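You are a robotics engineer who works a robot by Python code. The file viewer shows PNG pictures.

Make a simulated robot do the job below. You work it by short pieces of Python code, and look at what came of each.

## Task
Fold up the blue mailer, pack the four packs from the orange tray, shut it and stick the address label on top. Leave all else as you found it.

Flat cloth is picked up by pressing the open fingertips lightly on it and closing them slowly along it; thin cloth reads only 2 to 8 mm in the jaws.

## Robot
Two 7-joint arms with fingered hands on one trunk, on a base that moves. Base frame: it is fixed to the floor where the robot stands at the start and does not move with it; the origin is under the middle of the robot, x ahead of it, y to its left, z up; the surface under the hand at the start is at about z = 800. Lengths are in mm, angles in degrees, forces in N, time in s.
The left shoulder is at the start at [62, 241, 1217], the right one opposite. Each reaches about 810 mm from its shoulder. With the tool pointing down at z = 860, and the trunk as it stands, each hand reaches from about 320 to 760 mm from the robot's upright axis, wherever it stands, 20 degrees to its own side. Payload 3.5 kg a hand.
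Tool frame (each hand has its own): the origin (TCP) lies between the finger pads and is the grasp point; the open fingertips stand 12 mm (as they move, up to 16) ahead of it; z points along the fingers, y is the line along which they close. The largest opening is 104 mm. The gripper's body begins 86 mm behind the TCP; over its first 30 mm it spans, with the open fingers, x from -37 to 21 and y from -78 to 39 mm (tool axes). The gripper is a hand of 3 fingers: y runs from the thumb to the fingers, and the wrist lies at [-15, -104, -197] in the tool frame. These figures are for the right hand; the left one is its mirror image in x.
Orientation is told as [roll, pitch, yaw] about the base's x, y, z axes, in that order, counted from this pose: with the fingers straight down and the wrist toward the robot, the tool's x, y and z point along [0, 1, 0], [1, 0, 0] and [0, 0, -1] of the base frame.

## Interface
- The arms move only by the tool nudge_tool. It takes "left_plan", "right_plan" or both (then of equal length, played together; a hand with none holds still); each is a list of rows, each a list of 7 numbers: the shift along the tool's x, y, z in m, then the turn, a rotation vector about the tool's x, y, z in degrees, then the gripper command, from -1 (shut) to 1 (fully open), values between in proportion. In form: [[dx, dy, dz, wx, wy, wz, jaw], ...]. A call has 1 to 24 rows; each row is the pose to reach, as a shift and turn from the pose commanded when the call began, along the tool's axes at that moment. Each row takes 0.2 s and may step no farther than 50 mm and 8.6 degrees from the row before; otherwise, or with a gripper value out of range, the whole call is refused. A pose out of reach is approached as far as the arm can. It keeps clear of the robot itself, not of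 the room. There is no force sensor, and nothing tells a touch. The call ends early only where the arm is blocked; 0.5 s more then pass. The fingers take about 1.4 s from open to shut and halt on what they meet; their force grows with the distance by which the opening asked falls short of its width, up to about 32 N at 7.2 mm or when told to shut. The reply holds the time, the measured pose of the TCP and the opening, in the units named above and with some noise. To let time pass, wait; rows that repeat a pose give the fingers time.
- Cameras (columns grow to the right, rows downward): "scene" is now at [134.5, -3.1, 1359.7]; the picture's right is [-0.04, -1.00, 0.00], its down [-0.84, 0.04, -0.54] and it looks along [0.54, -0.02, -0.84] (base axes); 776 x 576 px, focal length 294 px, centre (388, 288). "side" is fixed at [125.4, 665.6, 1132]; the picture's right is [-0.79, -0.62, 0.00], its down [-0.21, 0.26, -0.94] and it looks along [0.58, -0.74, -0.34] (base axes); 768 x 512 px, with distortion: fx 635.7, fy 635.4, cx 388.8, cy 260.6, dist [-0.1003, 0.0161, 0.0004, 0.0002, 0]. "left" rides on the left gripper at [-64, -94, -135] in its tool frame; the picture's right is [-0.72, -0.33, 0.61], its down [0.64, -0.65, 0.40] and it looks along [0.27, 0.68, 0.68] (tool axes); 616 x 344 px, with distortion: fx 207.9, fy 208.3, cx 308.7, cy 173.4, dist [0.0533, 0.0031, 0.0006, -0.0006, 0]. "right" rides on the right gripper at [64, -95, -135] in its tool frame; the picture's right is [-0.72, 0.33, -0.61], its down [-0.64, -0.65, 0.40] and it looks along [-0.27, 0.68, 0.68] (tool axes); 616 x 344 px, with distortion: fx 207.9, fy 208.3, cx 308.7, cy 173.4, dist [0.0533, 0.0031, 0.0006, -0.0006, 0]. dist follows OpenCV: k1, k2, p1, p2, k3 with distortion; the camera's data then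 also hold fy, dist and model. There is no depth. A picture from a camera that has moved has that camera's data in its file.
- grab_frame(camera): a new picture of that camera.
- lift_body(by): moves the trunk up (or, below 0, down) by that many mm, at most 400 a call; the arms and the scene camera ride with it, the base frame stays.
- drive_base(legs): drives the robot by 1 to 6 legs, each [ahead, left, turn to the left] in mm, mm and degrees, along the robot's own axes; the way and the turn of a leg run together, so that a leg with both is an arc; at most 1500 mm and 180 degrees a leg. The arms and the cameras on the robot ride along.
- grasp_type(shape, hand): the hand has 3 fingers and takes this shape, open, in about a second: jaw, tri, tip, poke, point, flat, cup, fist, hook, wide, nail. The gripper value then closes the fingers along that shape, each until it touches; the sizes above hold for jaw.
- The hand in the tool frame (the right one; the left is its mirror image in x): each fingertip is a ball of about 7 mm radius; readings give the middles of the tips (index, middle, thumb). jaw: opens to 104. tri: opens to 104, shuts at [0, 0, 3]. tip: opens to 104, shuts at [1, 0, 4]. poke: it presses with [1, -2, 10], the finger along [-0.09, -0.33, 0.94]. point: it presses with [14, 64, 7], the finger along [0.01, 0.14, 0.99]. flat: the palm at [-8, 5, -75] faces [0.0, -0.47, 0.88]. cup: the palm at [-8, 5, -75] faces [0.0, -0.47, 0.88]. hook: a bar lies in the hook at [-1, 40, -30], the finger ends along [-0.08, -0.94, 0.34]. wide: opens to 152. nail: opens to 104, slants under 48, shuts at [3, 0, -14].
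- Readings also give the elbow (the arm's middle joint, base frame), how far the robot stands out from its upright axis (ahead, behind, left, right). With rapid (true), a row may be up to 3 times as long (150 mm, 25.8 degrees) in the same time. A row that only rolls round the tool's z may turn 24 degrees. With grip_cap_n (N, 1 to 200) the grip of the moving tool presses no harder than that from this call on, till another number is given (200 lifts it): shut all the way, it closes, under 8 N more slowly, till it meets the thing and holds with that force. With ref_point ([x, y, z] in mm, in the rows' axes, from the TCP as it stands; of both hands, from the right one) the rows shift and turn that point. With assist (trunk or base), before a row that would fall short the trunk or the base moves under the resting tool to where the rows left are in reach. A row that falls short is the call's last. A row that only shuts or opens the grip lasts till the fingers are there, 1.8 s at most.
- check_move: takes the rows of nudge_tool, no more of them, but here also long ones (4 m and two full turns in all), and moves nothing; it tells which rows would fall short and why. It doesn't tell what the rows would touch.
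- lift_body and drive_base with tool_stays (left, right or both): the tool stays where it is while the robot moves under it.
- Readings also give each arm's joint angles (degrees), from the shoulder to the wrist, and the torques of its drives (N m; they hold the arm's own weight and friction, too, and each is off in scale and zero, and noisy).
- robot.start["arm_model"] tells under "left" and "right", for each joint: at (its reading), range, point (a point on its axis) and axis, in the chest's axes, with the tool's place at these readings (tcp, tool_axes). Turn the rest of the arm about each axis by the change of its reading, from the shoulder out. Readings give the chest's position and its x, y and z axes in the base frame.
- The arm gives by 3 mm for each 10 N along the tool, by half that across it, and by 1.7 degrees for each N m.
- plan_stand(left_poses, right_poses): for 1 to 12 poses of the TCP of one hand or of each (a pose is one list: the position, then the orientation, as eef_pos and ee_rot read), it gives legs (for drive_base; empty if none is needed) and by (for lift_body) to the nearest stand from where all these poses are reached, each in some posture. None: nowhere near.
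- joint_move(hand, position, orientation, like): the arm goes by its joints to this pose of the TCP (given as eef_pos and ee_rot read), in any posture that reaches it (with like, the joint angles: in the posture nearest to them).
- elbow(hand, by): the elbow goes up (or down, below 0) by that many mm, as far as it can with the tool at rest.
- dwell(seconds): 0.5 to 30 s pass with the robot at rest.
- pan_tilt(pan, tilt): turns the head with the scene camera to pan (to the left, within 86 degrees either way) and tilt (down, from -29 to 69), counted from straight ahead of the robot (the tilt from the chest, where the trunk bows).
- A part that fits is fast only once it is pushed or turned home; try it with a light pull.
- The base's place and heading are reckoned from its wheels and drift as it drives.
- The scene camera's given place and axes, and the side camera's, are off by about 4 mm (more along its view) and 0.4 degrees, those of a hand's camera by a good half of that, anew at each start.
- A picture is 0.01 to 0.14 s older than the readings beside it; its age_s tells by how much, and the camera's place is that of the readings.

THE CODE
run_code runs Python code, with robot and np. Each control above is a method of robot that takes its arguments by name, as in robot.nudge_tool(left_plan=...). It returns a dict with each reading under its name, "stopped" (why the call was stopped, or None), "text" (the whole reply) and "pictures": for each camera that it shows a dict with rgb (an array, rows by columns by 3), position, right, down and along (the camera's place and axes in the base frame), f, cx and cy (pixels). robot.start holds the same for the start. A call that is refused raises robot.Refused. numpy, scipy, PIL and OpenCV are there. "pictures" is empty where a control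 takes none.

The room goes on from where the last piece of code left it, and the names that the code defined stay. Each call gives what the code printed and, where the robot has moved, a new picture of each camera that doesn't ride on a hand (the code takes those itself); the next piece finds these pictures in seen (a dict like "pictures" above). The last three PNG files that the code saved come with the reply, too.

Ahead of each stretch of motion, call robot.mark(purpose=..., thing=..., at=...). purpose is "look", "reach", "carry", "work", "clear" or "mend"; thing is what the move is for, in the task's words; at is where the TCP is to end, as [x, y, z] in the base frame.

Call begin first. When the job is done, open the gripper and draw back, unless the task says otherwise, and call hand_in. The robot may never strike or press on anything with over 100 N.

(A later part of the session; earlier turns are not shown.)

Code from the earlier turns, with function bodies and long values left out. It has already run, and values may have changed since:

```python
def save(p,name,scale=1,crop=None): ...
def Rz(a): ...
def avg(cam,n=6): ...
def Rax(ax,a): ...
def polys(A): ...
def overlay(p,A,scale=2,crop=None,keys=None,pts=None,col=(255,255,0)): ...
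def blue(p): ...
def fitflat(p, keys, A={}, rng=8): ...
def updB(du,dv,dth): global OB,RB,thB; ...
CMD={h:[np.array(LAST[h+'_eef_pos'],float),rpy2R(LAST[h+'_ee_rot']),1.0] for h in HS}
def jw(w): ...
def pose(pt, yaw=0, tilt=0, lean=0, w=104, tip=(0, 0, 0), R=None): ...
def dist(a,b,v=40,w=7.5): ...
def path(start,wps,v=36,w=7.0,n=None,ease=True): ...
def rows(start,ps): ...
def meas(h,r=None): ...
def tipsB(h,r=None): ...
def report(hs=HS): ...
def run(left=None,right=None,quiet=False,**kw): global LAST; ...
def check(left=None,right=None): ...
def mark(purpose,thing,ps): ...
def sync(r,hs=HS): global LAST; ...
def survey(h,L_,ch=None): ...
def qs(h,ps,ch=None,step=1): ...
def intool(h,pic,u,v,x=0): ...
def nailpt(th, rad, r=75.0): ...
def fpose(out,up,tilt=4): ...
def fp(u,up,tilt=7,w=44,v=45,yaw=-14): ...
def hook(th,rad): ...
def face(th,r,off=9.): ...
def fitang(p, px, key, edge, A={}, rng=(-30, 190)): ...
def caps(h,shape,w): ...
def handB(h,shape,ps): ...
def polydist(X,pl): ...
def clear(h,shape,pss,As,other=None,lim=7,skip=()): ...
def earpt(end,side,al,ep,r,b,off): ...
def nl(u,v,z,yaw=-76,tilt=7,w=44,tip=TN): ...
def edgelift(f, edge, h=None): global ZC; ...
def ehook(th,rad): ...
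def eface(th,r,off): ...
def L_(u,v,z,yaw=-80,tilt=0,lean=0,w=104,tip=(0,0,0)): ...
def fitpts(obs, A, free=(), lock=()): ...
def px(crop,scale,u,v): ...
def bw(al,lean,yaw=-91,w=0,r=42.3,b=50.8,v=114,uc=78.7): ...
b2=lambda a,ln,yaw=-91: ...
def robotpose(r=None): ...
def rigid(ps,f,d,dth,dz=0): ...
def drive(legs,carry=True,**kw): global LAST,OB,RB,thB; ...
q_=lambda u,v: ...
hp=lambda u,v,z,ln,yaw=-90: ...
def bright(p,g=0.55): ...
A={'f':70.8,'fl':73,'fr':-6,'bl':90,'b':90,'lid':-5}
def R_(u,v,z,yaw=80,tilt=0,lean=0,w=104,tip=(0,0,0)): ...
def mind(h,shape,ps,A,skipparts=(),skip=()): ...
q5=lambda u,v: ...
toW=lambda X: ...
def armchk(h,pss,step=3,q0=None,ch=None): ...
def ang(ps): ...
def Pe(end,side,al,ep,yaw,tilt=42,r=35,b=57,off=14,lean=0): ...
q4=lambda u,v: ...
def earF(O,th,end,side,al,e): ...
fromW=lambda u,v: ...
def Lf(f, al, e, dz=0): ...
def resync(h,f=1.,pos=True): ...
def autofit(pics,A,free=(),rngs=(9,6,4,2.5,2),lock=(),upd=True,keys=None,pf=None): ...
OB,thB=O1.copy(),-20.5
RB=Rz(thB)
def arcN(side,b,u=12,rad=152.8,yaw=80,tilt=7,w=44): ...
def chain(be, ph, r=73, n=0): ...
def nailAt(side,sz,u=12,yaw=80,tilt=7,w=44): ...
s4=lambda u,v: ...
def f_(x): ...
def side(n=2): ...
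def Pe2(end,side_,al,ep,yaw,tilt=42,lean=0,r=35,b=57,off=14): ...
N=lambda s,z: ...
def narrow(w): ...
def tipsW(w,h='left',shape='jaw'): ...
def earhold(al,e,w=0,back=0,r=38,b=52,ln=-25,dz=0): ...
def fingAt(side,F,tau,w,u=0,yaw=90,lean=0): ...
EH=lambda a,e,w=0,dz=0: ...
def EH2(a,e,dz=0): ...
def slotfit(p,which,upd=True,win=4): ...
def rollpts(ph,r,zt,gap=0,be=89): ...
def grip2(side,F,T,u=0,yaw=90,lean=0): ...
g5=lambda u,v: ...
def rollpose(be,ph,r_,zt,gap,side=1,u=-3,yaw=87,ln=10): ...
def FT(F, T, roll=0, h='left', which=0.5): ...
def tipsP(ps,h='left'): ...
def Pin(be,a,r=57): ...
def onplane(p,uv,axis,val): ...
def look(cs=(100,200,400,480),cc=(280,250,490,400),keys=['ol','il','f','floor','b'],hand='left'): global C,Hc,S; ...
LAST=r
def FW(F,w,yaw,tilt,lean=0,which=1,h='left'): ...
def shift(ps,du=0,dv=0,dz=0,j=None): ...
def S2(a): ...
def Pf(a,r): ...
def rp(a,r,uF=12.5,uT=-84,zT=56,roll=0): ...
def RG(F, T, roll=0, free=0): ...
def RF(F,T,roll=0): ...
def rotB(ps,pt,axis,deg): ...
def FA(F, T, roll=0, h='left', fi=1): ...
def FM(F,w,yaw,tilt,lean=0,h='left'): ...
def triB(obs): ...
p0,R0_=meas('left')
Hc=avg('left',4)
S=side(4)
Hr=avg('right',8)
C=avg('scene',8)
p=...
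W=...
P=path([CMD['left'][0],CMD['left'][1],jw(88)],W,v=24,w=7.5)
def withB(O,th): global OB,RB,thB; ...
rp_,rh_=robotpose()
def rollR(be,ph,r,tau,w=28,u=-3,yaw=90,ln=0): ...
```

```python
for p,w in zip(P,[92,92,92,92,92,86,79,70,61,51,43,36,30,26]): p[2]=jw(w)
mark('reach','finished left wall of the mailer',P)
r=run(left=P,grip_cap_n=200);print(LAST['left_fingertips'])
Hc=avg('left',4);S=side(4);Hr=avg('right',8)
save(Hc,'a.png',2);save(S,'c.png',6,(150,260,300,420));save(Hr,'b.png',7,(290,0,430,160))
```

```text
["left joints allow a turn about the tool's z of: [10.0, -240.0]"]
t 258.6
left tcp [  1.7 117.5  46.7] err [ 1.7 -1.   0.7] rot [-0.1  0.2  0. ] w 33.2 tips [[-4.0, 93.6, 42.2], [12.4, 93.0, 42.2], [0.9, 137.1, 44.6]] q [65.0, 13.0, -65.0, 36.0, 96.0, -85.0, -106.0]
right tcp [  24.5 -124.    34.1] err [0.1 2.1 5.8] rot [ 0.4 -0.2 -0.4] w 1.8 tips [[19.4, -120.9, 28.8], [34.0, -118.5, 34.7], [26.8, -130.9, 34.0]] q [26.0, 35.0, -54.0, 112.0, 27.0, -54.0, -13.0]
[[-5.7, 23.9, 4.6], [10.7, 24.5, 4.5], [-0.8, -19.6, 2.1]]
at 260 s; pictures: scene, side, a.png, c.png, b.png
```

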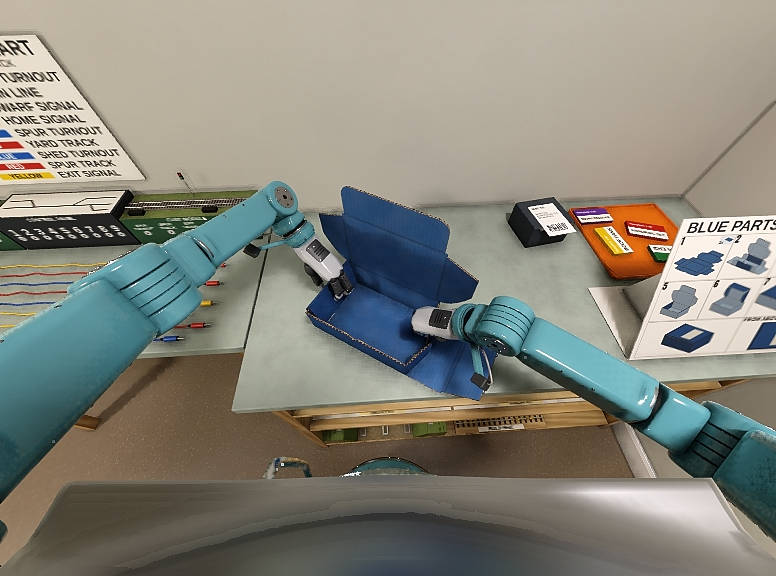

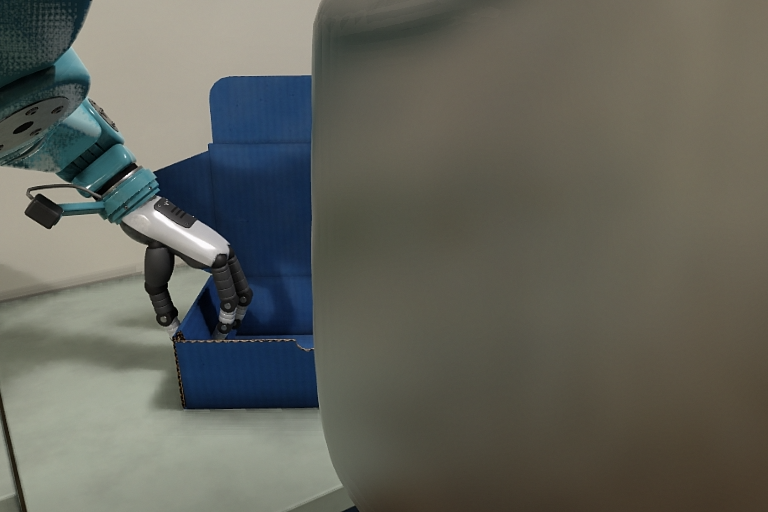

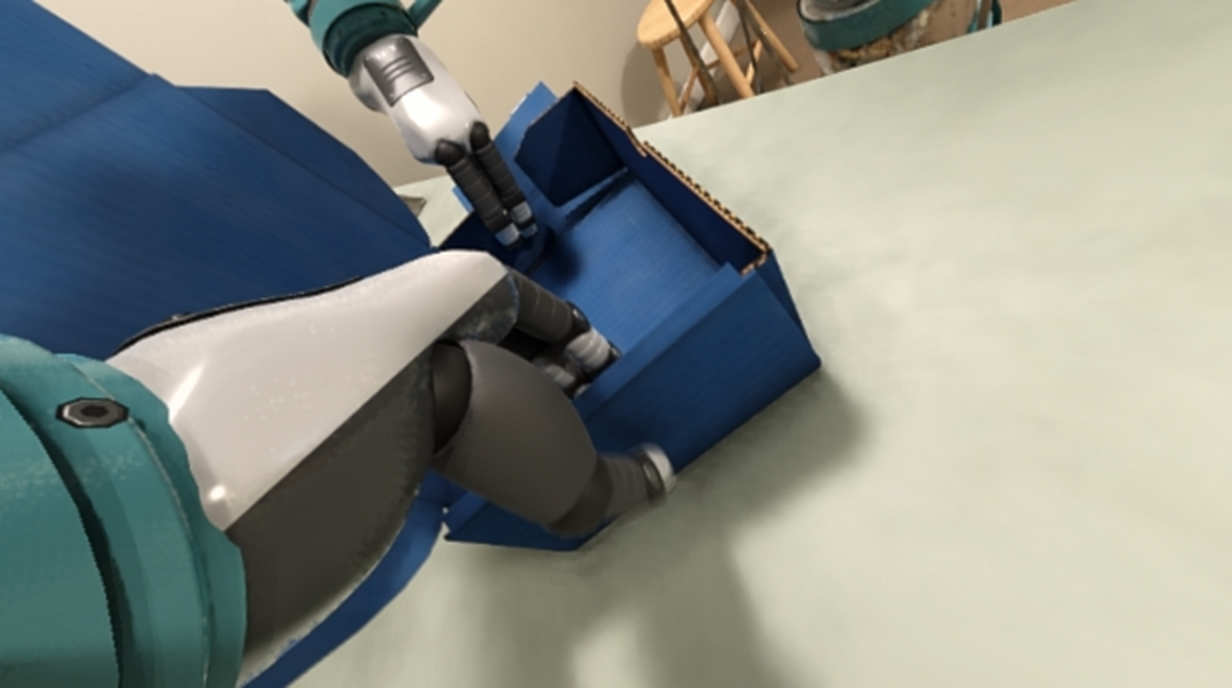

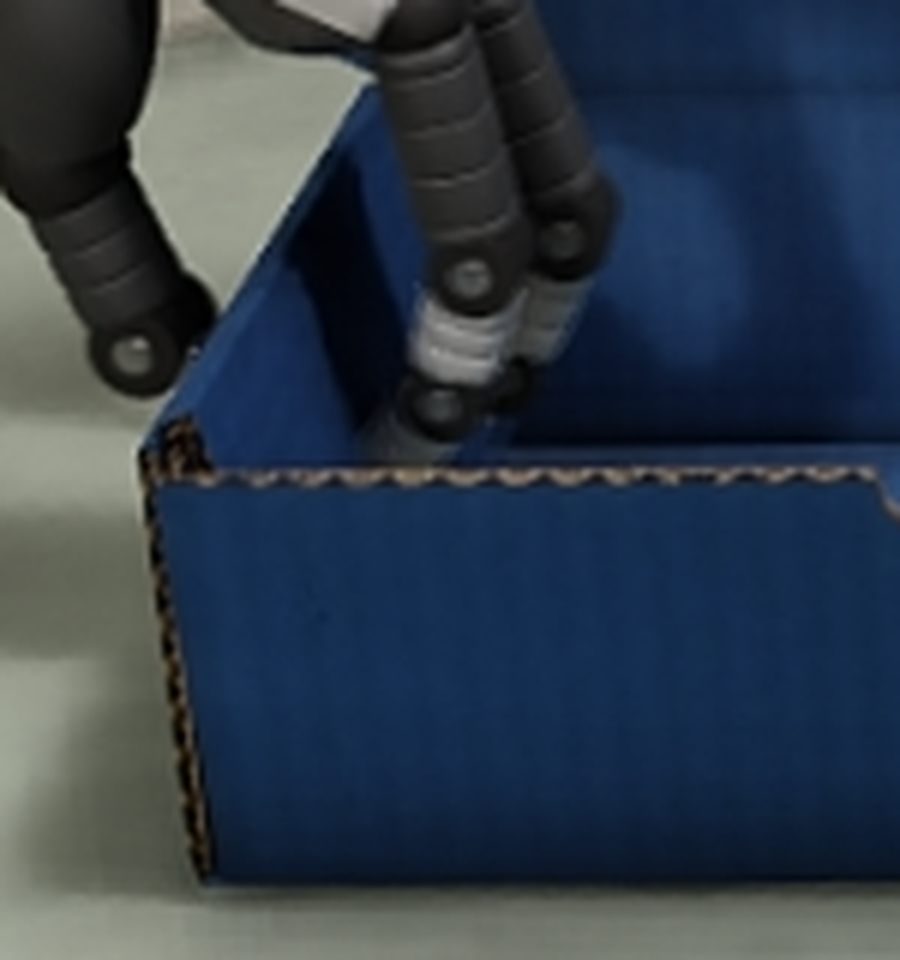

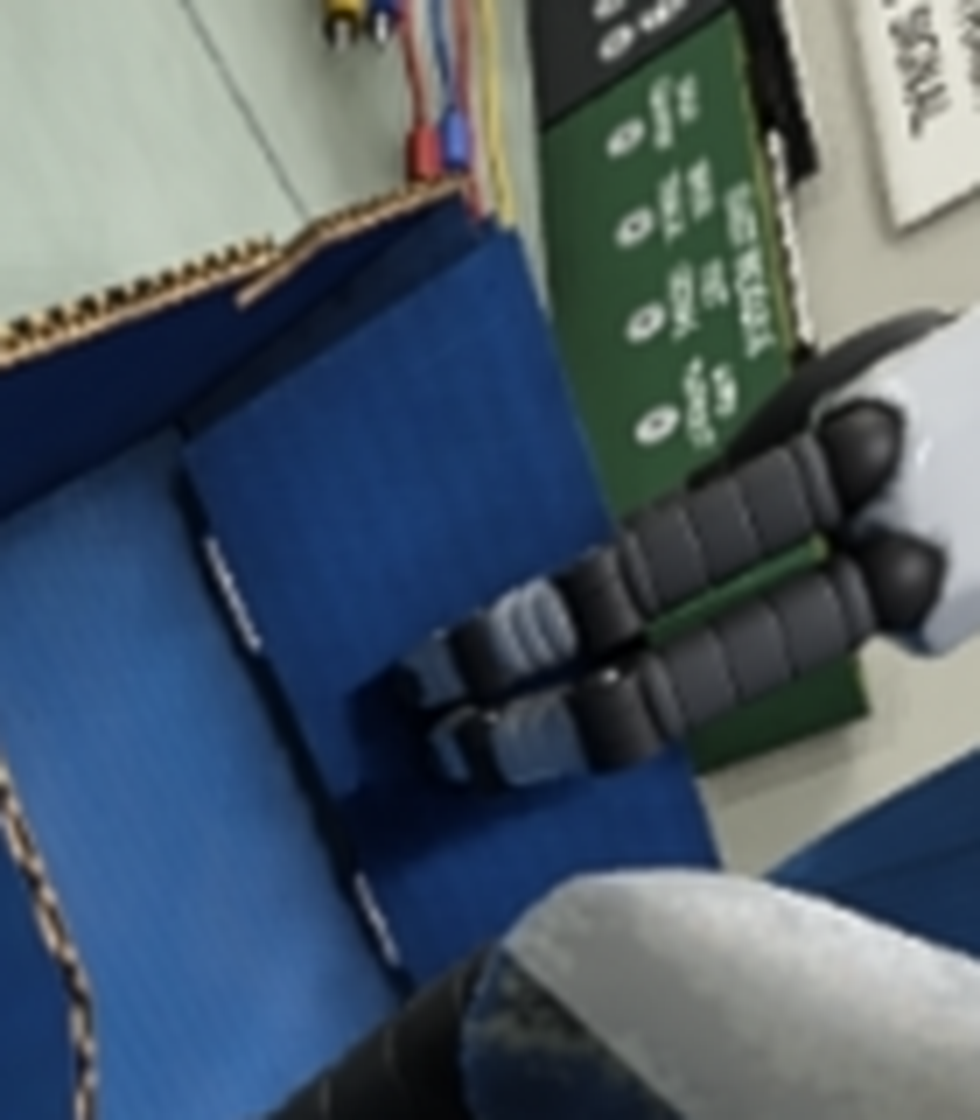

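```python
p=[CMD['left'][0],CMD['left'][1],-1]
mark('mend','left side wall of the mailer',[p])
r=run(left=[p,p],grip_cap_n=32);print(LAST['left_fingertips'],LAST['left_joint torques'])
Hc=avg('left',2);S=side(2);Hr=avg('right',3)
save(Hc,'a.png',2);save(S,'c.png',6,(150,260,300,420));save(Hr,'b.png',7,(290,0,430,160))
```

```text
["left joints allow a turn about the tool's z of: [10.0, -240.0]"]
t 261.6
left tcp [ -1.5 120.9  46.4] err [-1.5  2.4  0.4] rot [0.3 0.1 0.2] w 11.4 tips [[-2.5, 106.5, 43.5], [11.3, 106.2, 43.0], [-0.1, 124.4, 44.8]] q [65.0, 14.0, -66.0, 36.0, 96.0, -85.0, -106.0]
right tcp [  24.7 -124.4   33.9] err [0.3 1.7 5.6] rot [ 0.4 -0.4 -0.3] w 1.9 tips [[19.9, -120.9, 30.1], [33.6, -118.4, 35.1], [26.9, -131.3, 33.9]] q [26.0, 35.0, -54.0, 112.0, 27.0, -54.0, -13.0]
[[-1.1, 14.4, 2.8], [12.7, 14.7, 3.3], [1.4, -3.5, 1.6]] [11.78, -4.07, 4.47, 3.99, 1.93, -0.01, 0.01]
at 262 s; pictures: scene, side, a.png, c.png, b.png
```

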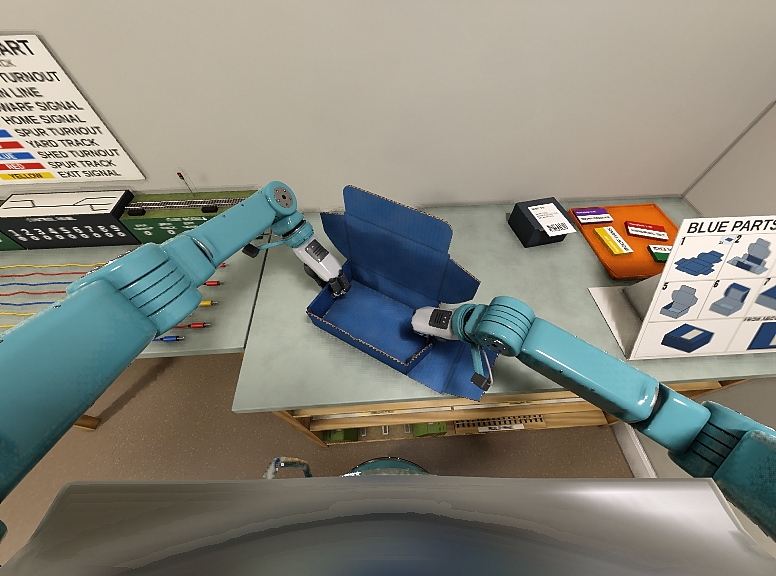

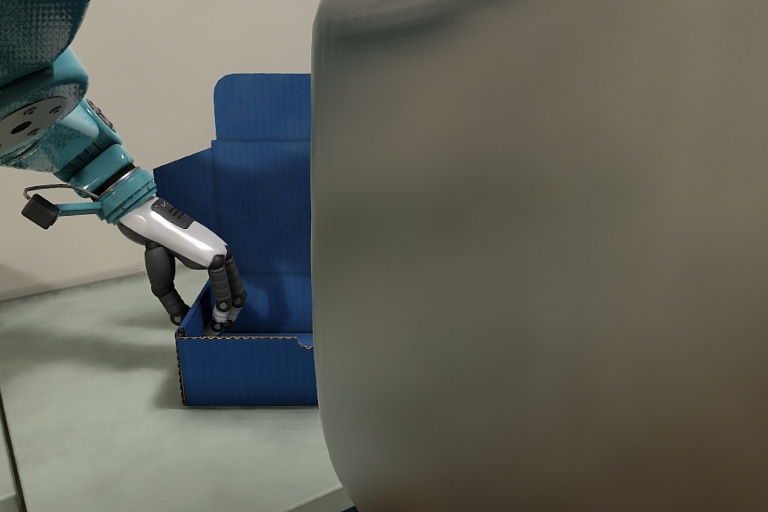

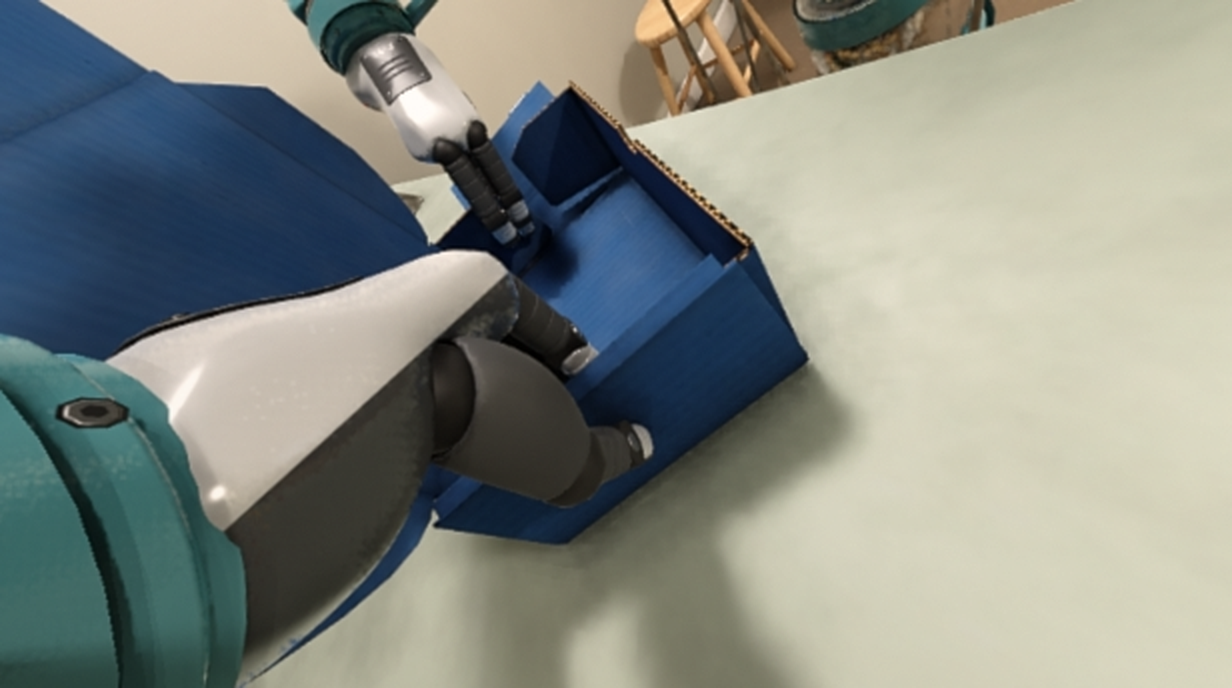

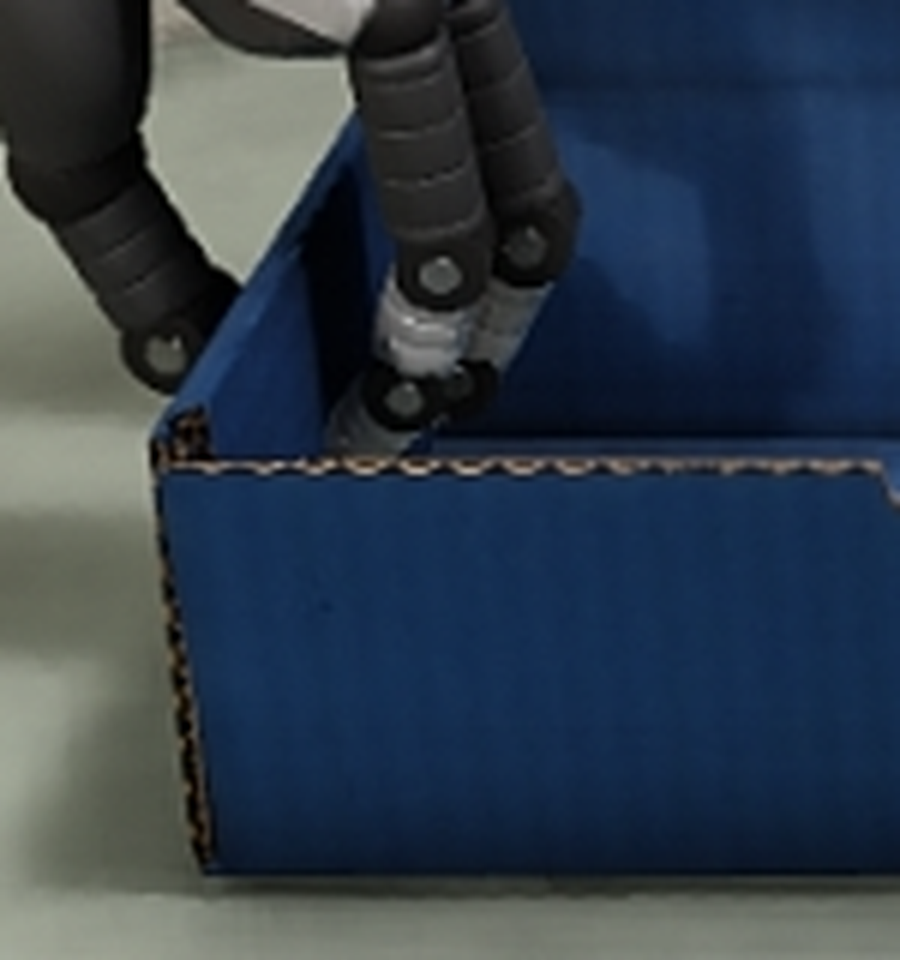

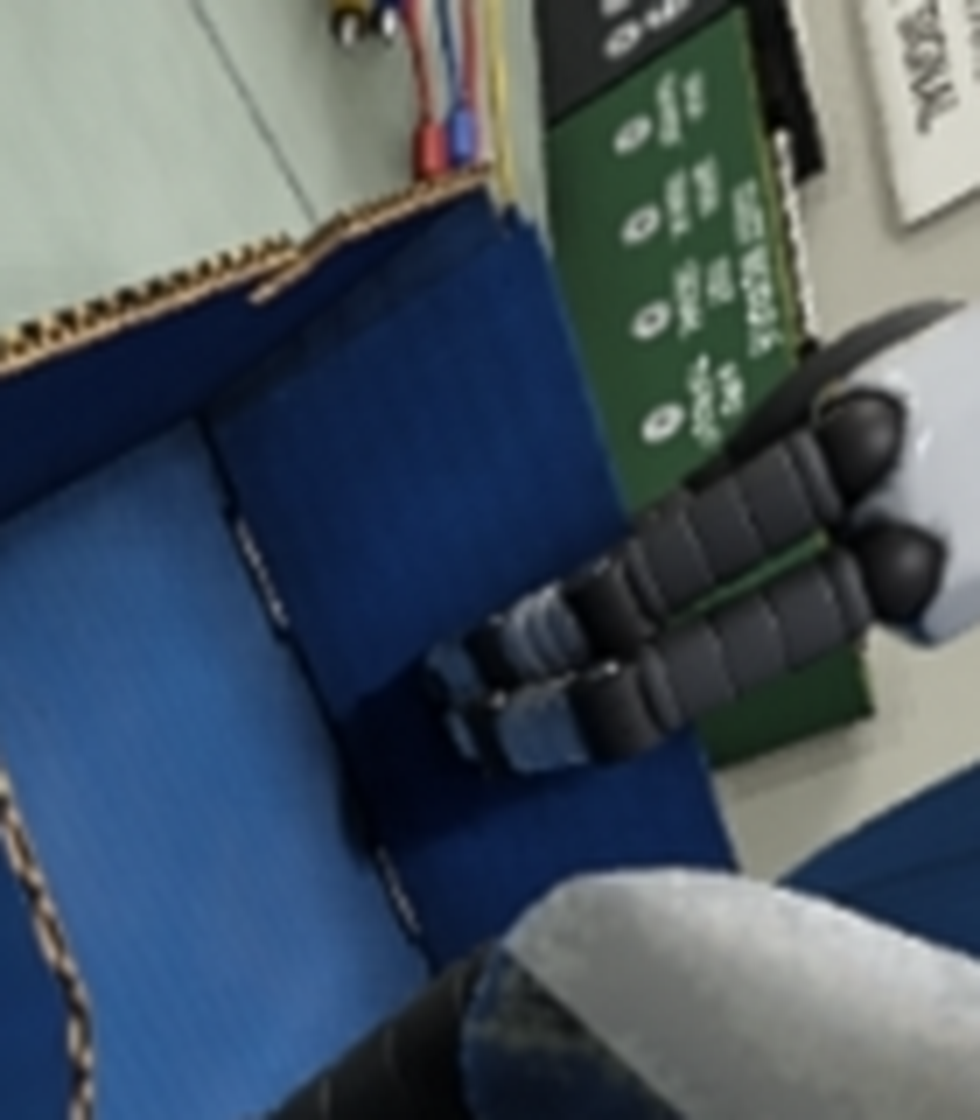

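```python
resync('left');resync('right')
L0=shift(CMD['left'],0,0.8,-2.5);R0_=shift(CMD['right'],0,0,0.5)
R1=rotB(rotB(R0_,(76,-118,0),[0,0,1],-18),(76,0,1.5),[0,1,0],2.5)
O1=rp_+Rz(rh_)@[425,55,0];th1=rh_-8;print(O1,th1,toW(O1))
def mv(ps,t):
    O=OB+(O1-OB)*t;R=Rz((th1-thB)*t);return [O+R@(ps[0]-OB),R@ps[1],ps[2]]
N=9;wt=np.ones(N);wt[0]=wt[-1]=.4;wt[1]=wt[-2]=.8;ts=np.cumsum(wt)/wt.sum()
Rr=path(R0_,[R1],n=N,ease=False)
PL=[L0]+[mv(L0,t) for t in ts];PR=[R0_]+[mv(p,t) for p,t in zip(Rr,ts)]
print(tipsP(R1,'right'),ang(R1))
check(left=PL,right=PR);armchk('left',PL,4);armchk('right',PR,4)
```

```text
[545.21630814 273.60738931   0.        ] -28.4 [-62.78033474 220.49120001   0.        ]
[[  23.6 -100.4   31.2]
 [  39.6 -103.8   35.8]
 [  25.8 -116.2   33.6]] [ 78.    0.5 -15.8]
left 10 ['every row is in reach']
right 10 ['every row is in reach']
0 [  65.   13.  -66.   36.   96.  -84. -106.] 0.0 0.0 elbowW [-174.  453. 1125.] wristW [  85.  387. 1042.] board 679
4 [ 58.  27. -64.  60.  96. -77. -89.] 0.0 0.0 elbowW [-208.  523. 1105.] wristW [  42.  414. 1042.] board 703
8 [ 51.  38. -62.  79.  93. -68. -74.] 0.0 0.0 elbowW [-249.  576. 1098.] wristW [ -11.  439. 1042.] board 728
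9 [ 50.  39. -62.  81.  93. -67. -72.] 0.0 0.0 elbowW [-253.  581. 1098.] wristW [ -17.  441. 1042.] board 730
0 [ 25.  35. -54. 112.  27. -54. -13.] 0.0 0.0 elbowW [-334. -226. 1026.] wristW [-166.   -2. 1025.] board 250
4 [ 29.  33. -55. 109.  31. -54. -15.] 0.0 0.0 elbowW [-318. -215. 1027.] wristW [-147.    6. 1027.] board 244
8 [ 33.  30. -57. 104.  35. -54. -19.] 0.0 0.0 elbowW [-299. -201. 1029.] wristW [-126.   19. 1029.] board 239
9 [ 33.  29. -56. 104.  35. -55. -18.] 0.0 0.0 elbowW [-298. -197. 1028.] wristW [-125.   24. 1030.] board 241
at 262 s; pictures: scene, side
```

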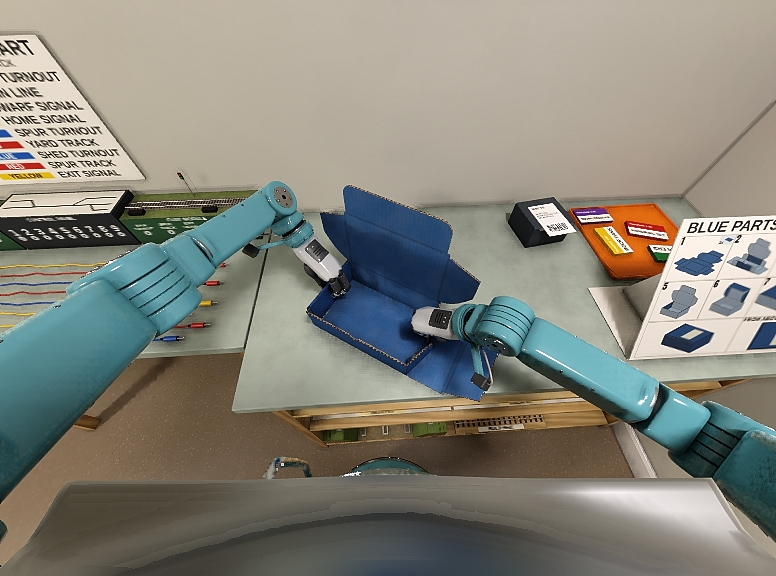

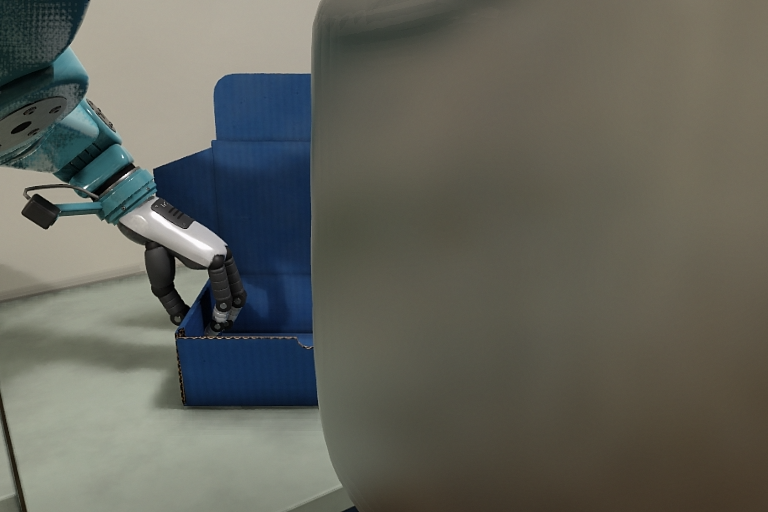

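```python
mark('carry','blue mailer, turned square to the robot',PL)
r=run(left=PL,right=PR,grip_cap_n=14,quiet=True);withB(O1,th1);report()
A.update(b=88,br=102)
C=avg('scene',6);Hr=avg('right',3);S=side(2)
autofit(C,A,free=['b','f','or','ir'],keys=['lid','dr','dl','tuck','or','floor','f','ir'],upd=False)
save(overlay(C,A,4,(260,220,520,420),keys=['ol','il','f','floor','b','dr','lid','or','ir','fr']),'b.png');save(Hr,'c.png',2)
```

```text
["left joints allow a turn about the tool's z of: [120.0, -180.0]", "right joints allow a turn about the tool's z of: [70.0, -190.0]"]
left tcp [ -0.  119.7  43.4] err [ 1.4 -2.  -0.5] rot [-0.5 -0.2 -0.3] w 12.3 tips [[-5.8, 104.9, 38.9], [10.6, 103.5, 40.2], [-0.3, 123.6, 42.2]] q [52.0, 40.0, -64.0, 81.0, 95.0, -66.0, -73.0]
right tcp [  25.1 -109.5   31.4] err [-1.6 -1.2 -5.2] rot [-0.2  0.3  0.2] w 3.2 tips [[22.0, -104.6, 27.3], [36.1, -108.0, 32.7], [25.6, -119.0, 29.3]] q [33.0, 29.0, -57.0, 103.0, 35.0, -55.0, -18.0]
auto [-2.  -3.3 -0.1] {'b': 89.9, 'f': 93.0, 'or': 21.3, 'ir': 26.4} n 209 med 0.15
at 264 s; pictures: scene, side, b.png, c.png
```

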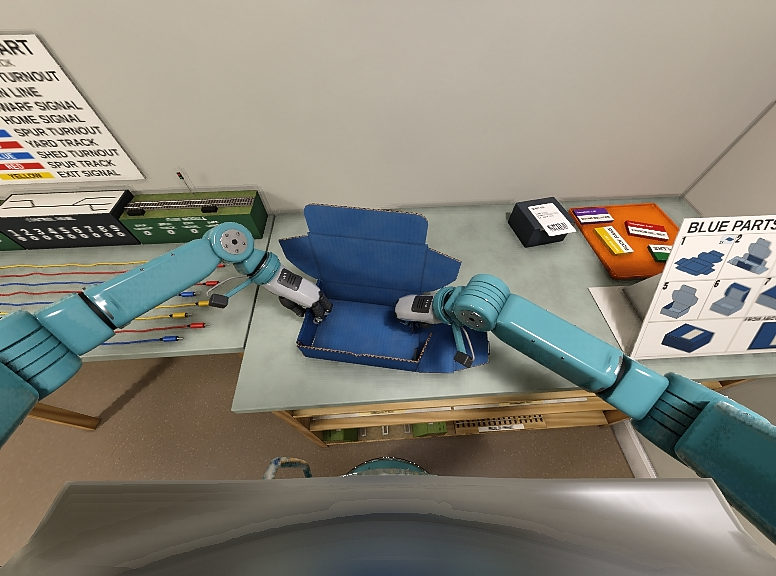

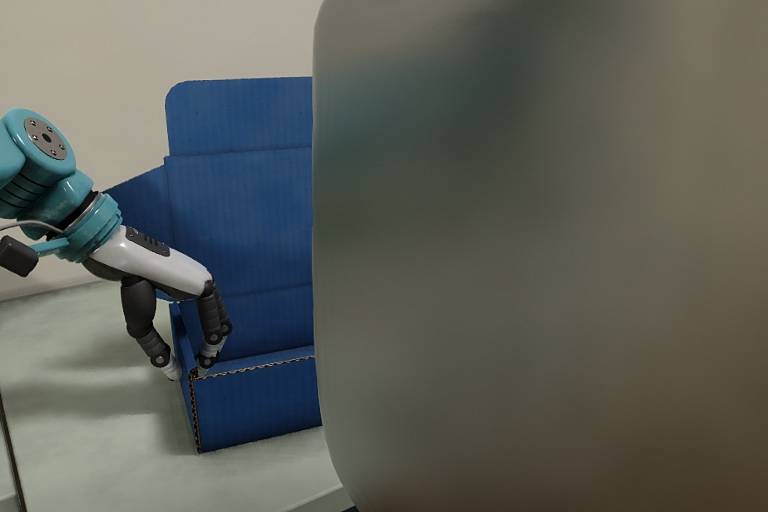

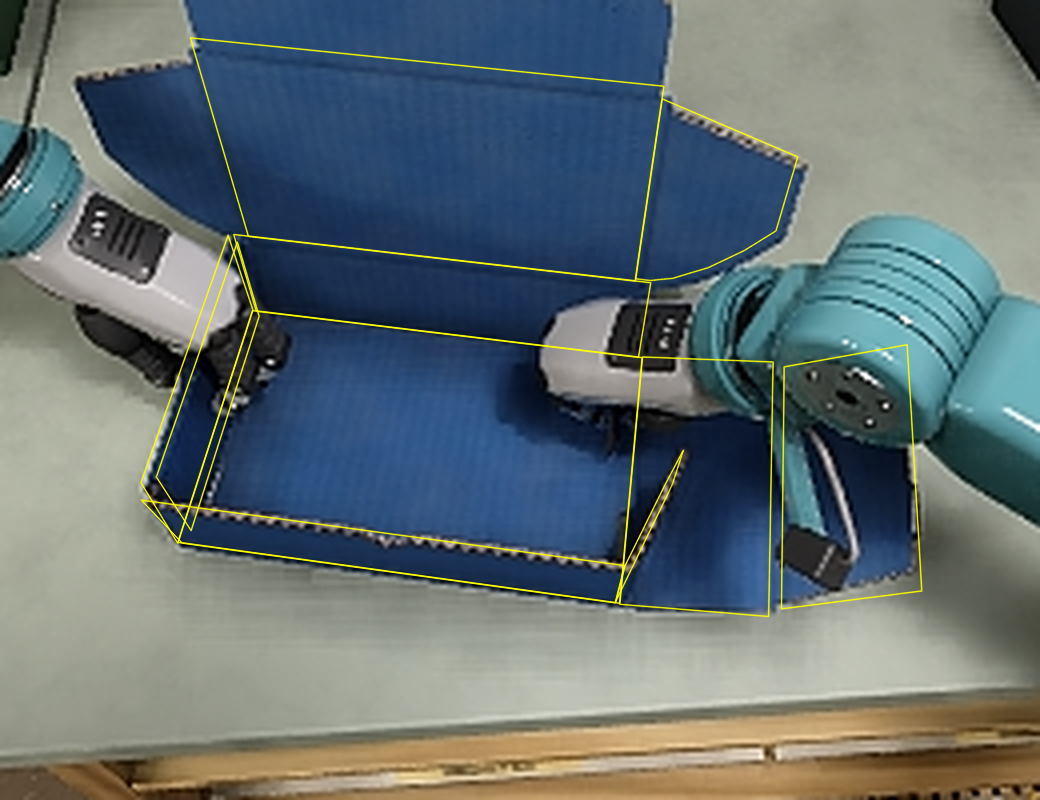

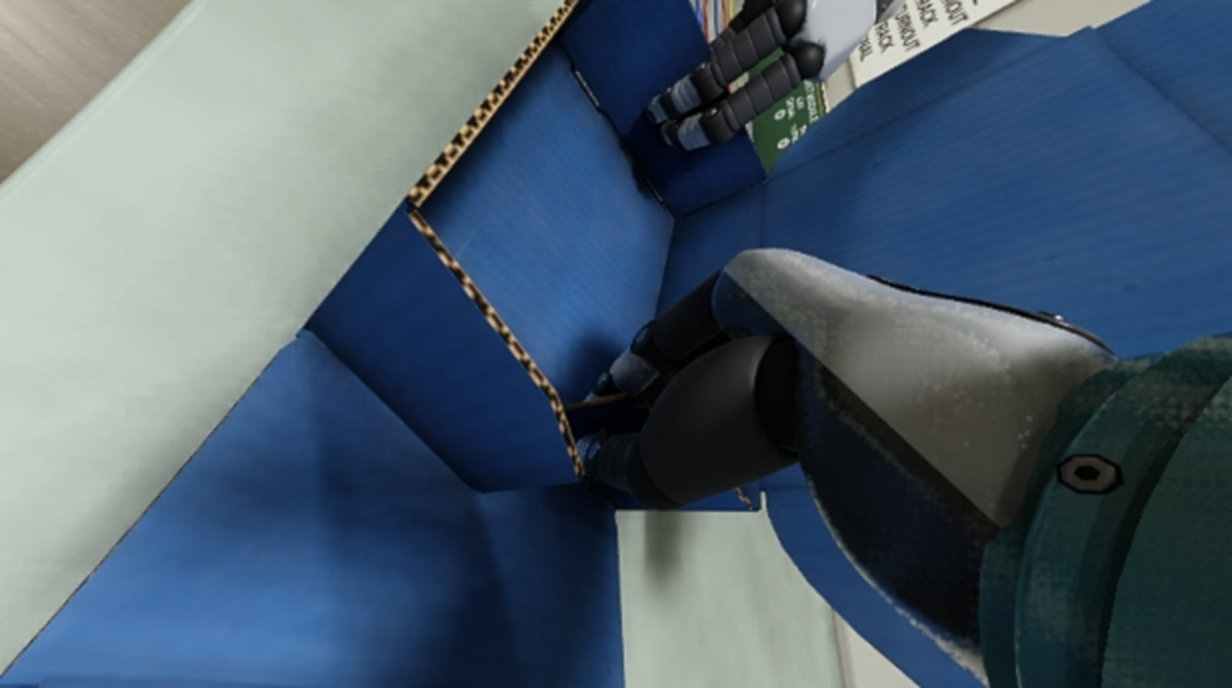

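```python
updB(-2,-3,-0.1);A.update(b=88,f=83,fr=70);A['or']=21
pr=shift(CMD['right'],2.2,0,4.5)
mark('work','back wall of the mailer',[pr])
run(right=path(CMD['right'],[pr],n=2))
pl=shift(CMD['left'],0,0,-8)
mark('work','left wall of the mailer: clamp it and hold the box down',[pl])
run(left=[CMD['left']]+path(CMD['left'],[pl],n=3),grip_cap_n=200)
C=avg('scene',4)
autofit(C,A,free=['b','or','ir'],keys=['lid','dr','dl','tuck','or','floor','ir'],upd=False)
```

```text
B [542.  271.9   0. ] -28.5
["right joints allow a turn about the tool's z of: [80.0, -190.0]"]
t 265.0
left tcp [  2.6 123.4  44.6] err [ 2.3 -1.3  0.7] rot [-0.4 -0.1 -0.4] w 12.3 tips [[-3.1, 108.6, 40.1], [13.3, 107.3, 41.3], [2.3, 127.3, 43.4]] q [52.0, 40.0, -64.0, 81.0, 95.0, -66.0, -73.0]
right tcp [  28.9 -107.2   31.6] err [-2.1 -2.  -9.5] rot [-0.5  0.5  0.1] w 2.9 tips [[26.2, -101.3, 27.6], [40.6, -104.2, 32.8], [29.7, -114.9, 29.6]] q [33.0, 29.0, -57.0, 103.0, 35.0, -55.0, -19.0]
["left joints allow a turn about the tool's z of: [120.0, -180.0]"]
t 266.3
left tcp [  3.2 122.1  42.5] err [ 2.9 -2.6  6.6] rot [-0.7 -0.4 -0.1] w 11.0 tips [[-0.2, 107.8, 40.2], [14.2, 107.0, 39.3], [3.4, 125.1, 41.3]] q [51.0, 40.0, -64.0, 80.0, 95.0, -66.0, -73.0]
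right tcp [  28.6 -107.5   31.7] err [-2.4 -2.3 -9.4] rot [-0.5  0.4  0.1] w 2.8 tips [[25.9, -101.6, 27.7], [41.5, -105.1, 32.8], [30.6, -115.7, 30.7]] q [33.0, 29.0, -57.0, 103.0, 35.0, -55.0, -19.0]
auto [2.5 0.5 0.7] {'b': 90.0, 'or': 21.1, 'ir': 27.0} n 165 med 0.15
at 266 s; pictures: scene, side
```

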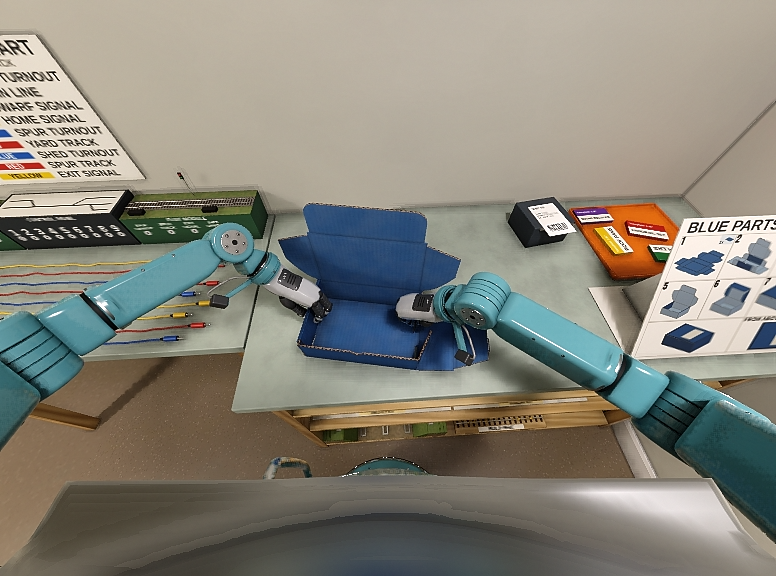

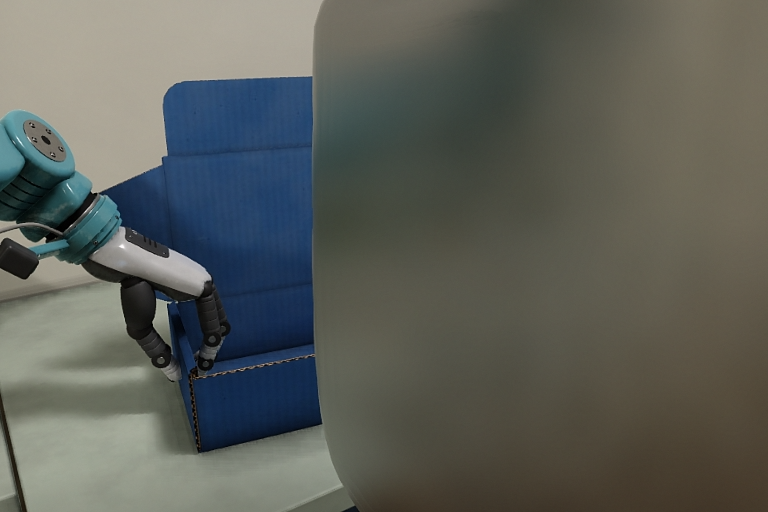

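```python
print(LAST['right_joint torques'],LAST['left_joint torques'])
Hr=avg('right',4);S=side(4);save(S,'a.png',6,(150,270,300,470));save(overlay(Hr,A,3,(130,0,480,344),keys=['b','floor','f','dr']),'b.png')
```

```text
[9.49, 2.39, 4.34, 3.78, 0.09, 0.59, 0.2] [5.23, 3.17, 2.2, 0.91, -0.66, 0.36, -0.07]
at 266 s; pictures: a.png, b.png
```

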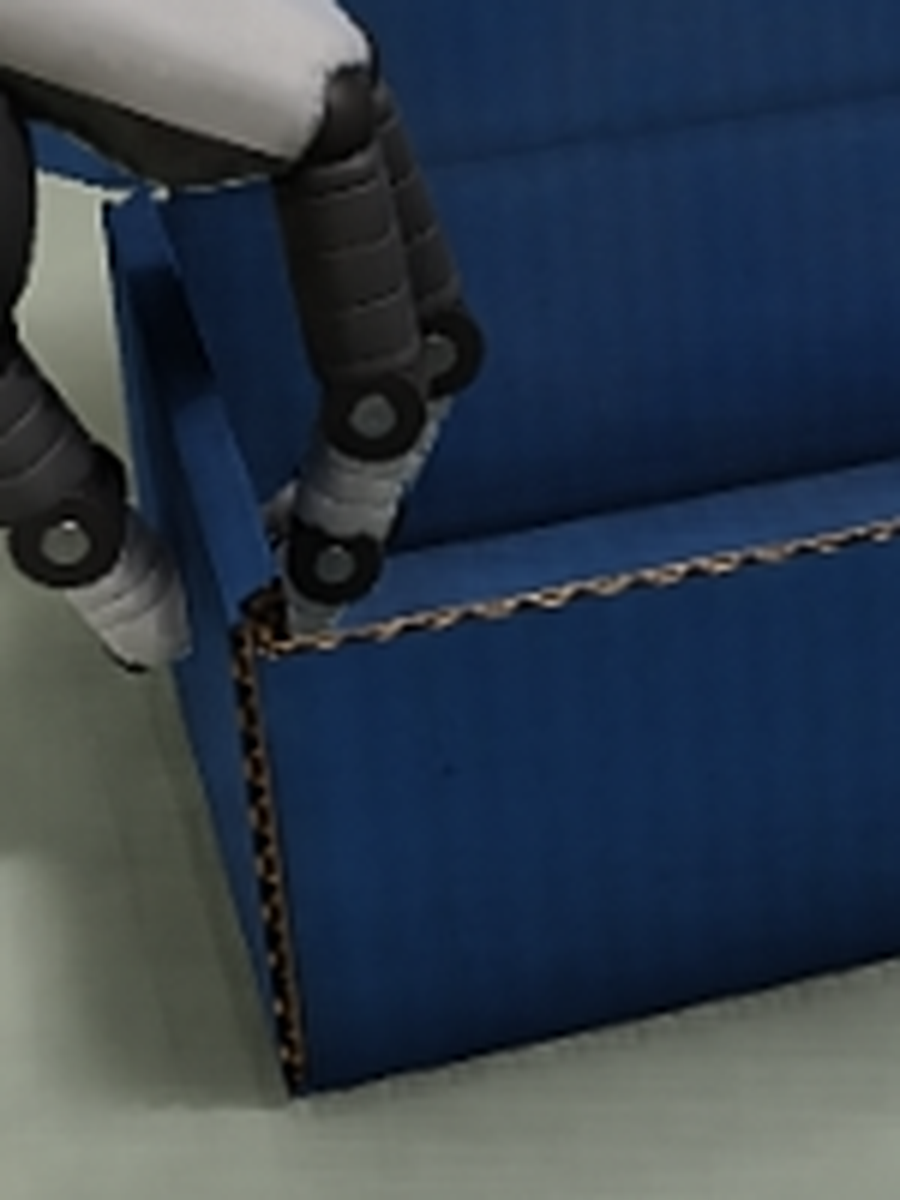

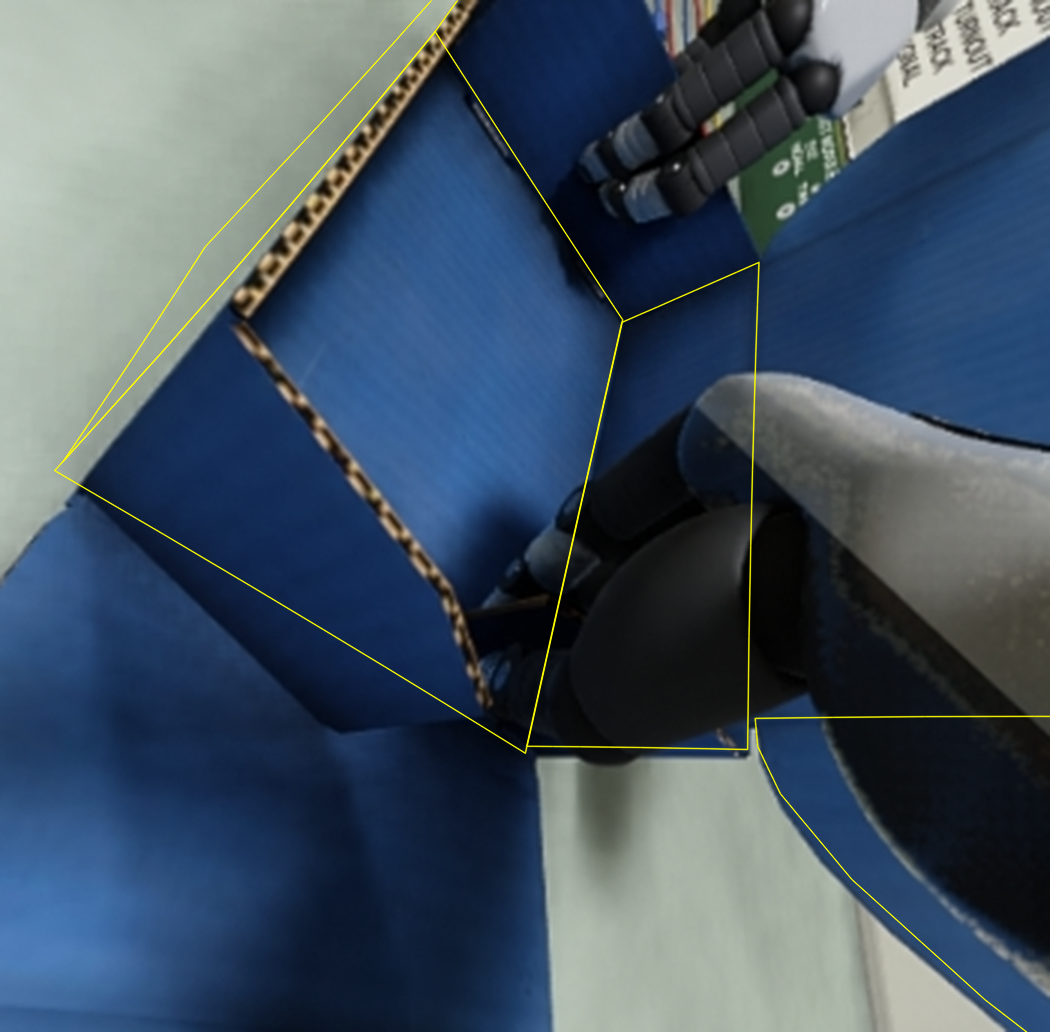

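```python
updB(1.5,0,0.3);A.update(b=90,br=88)
p,R=meas('right');CMD['right'][0]=p+RB@[1,1,2];CMD['right'][1]=R
def TH(T,w,yaw,tilt,lean=0,h='right'): return pose(T,yaw,tilt,lean,w=w,tip=tipsW(w,h)[2])
def earT(psi,r=55,n=9,hu=-82): x=np.radians(psi);return [hu+r*np.cos(x)+n*np.sin(x),-118+r*np.sin(x)-n*np.cos(x)]
W=[TH([27,-136,40],36,79,0,-14),TH([12,-158,52],46,80,0,-10),TH([-24,-160,52],46,82,0,-6)]+[TH([*earT(s),52],46,84,0,-4) for s in (-18,10,35,58)]+[TH([-40,-66,80],40,80,0,-2),TH([-38,-45,112],30,72,3,0)]
P=path(CMD['right'],W,v=20,w=7)
P=[[CMD['right'][0],CMD['right'][1],jw(18)]]+P
for p in P: p[2]=max(p[2],jw(18))
print([round((p[2]+1)*52) for p in P])
clear('right','jaw',P,A,lim=5,other=('left','jaw',CMD['left']),skip=('fr',));check(right=P)
```

```text
B [543.3 271.2   0. ] -28.2
[18, 35, 45, 46, 46, 46, 46, 46, 46, 46, 43, 38, 33, 30]
0 br:thumbtip -5
right 14 ['every row is in reach']
at 266 s; pictures: scene, side
```

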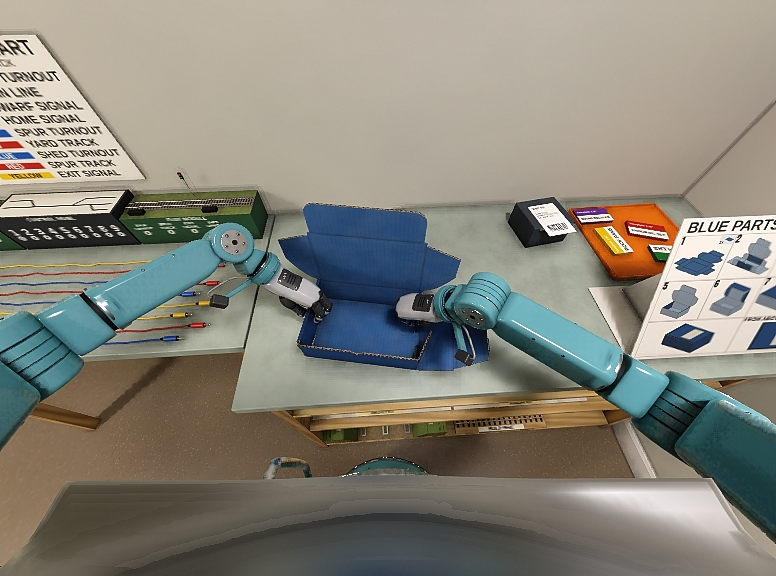

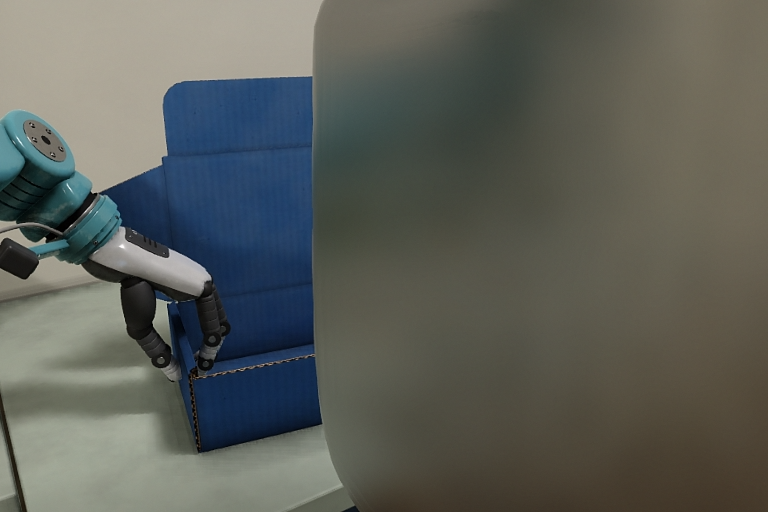

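```python
W[-2]=TH([-40,-66,80],46,80,0,-2);W[-1]=TH([-38,-50,112],46,72,3,0)
P=[[CMD['right'][0],CMD['right'][1],jw(18)]]+path(CMD['right'],W,v=20,w=7)
for i,p in enumerate(P): p[2]=jw([18,36][i] if i<2 else 46)
mark('work','front right ear of the mailer',P)
run(right=P,grip_cap_n=200)
C=avg('scene',4);Hr=avg('right',3);Hc=avg('left',3)
autofit(C,A,free=['b','or','ir'],keys=['lid','dr','dl','tuck','or','floor','ir'],upd=False)
save(C,'a.png',4,(260,220,520,420));save(Hr,'b.png',2);save(Hc,'c.png',2)
```

```text
["right joints allow a turn about the tool's z of: [80.0, -180.0]"]
t 271.3
left tcp [  2.6 122.   42.6] err [ 3.2 -2.7  6.7] rot [-0.7 -0.4 -0.3] w 10.6 tips [[-3.1, 108.2, 40.1], [13.1, 108.5, 39.8], [1.4, 125.5, 42.0]] q [51.0, 39.0, -64.0, 80.0, 95.0, -66.0, -74.0]
right tcp [-29.2 -22.5 112.5] err [-0.7 -1.8 -3.9] rot [-0.   0.2 -0.5] w 46.8 tips [[-25.3, 8.4, 109.8], [-9.6, 2.7, 109.7], [-39.4, -51.3, 108.3]] q [38.0, 18.0, -55.0, 110.0, 39.0, -71.0, 0.0]
auto [0.9 0.3 0.3] {'b': 90.0, 'or': 22.5, 'ir': 24.7} n 152 med 0.31
at 271 s; pictures: scene, side, a.png, b.png, c.png
```

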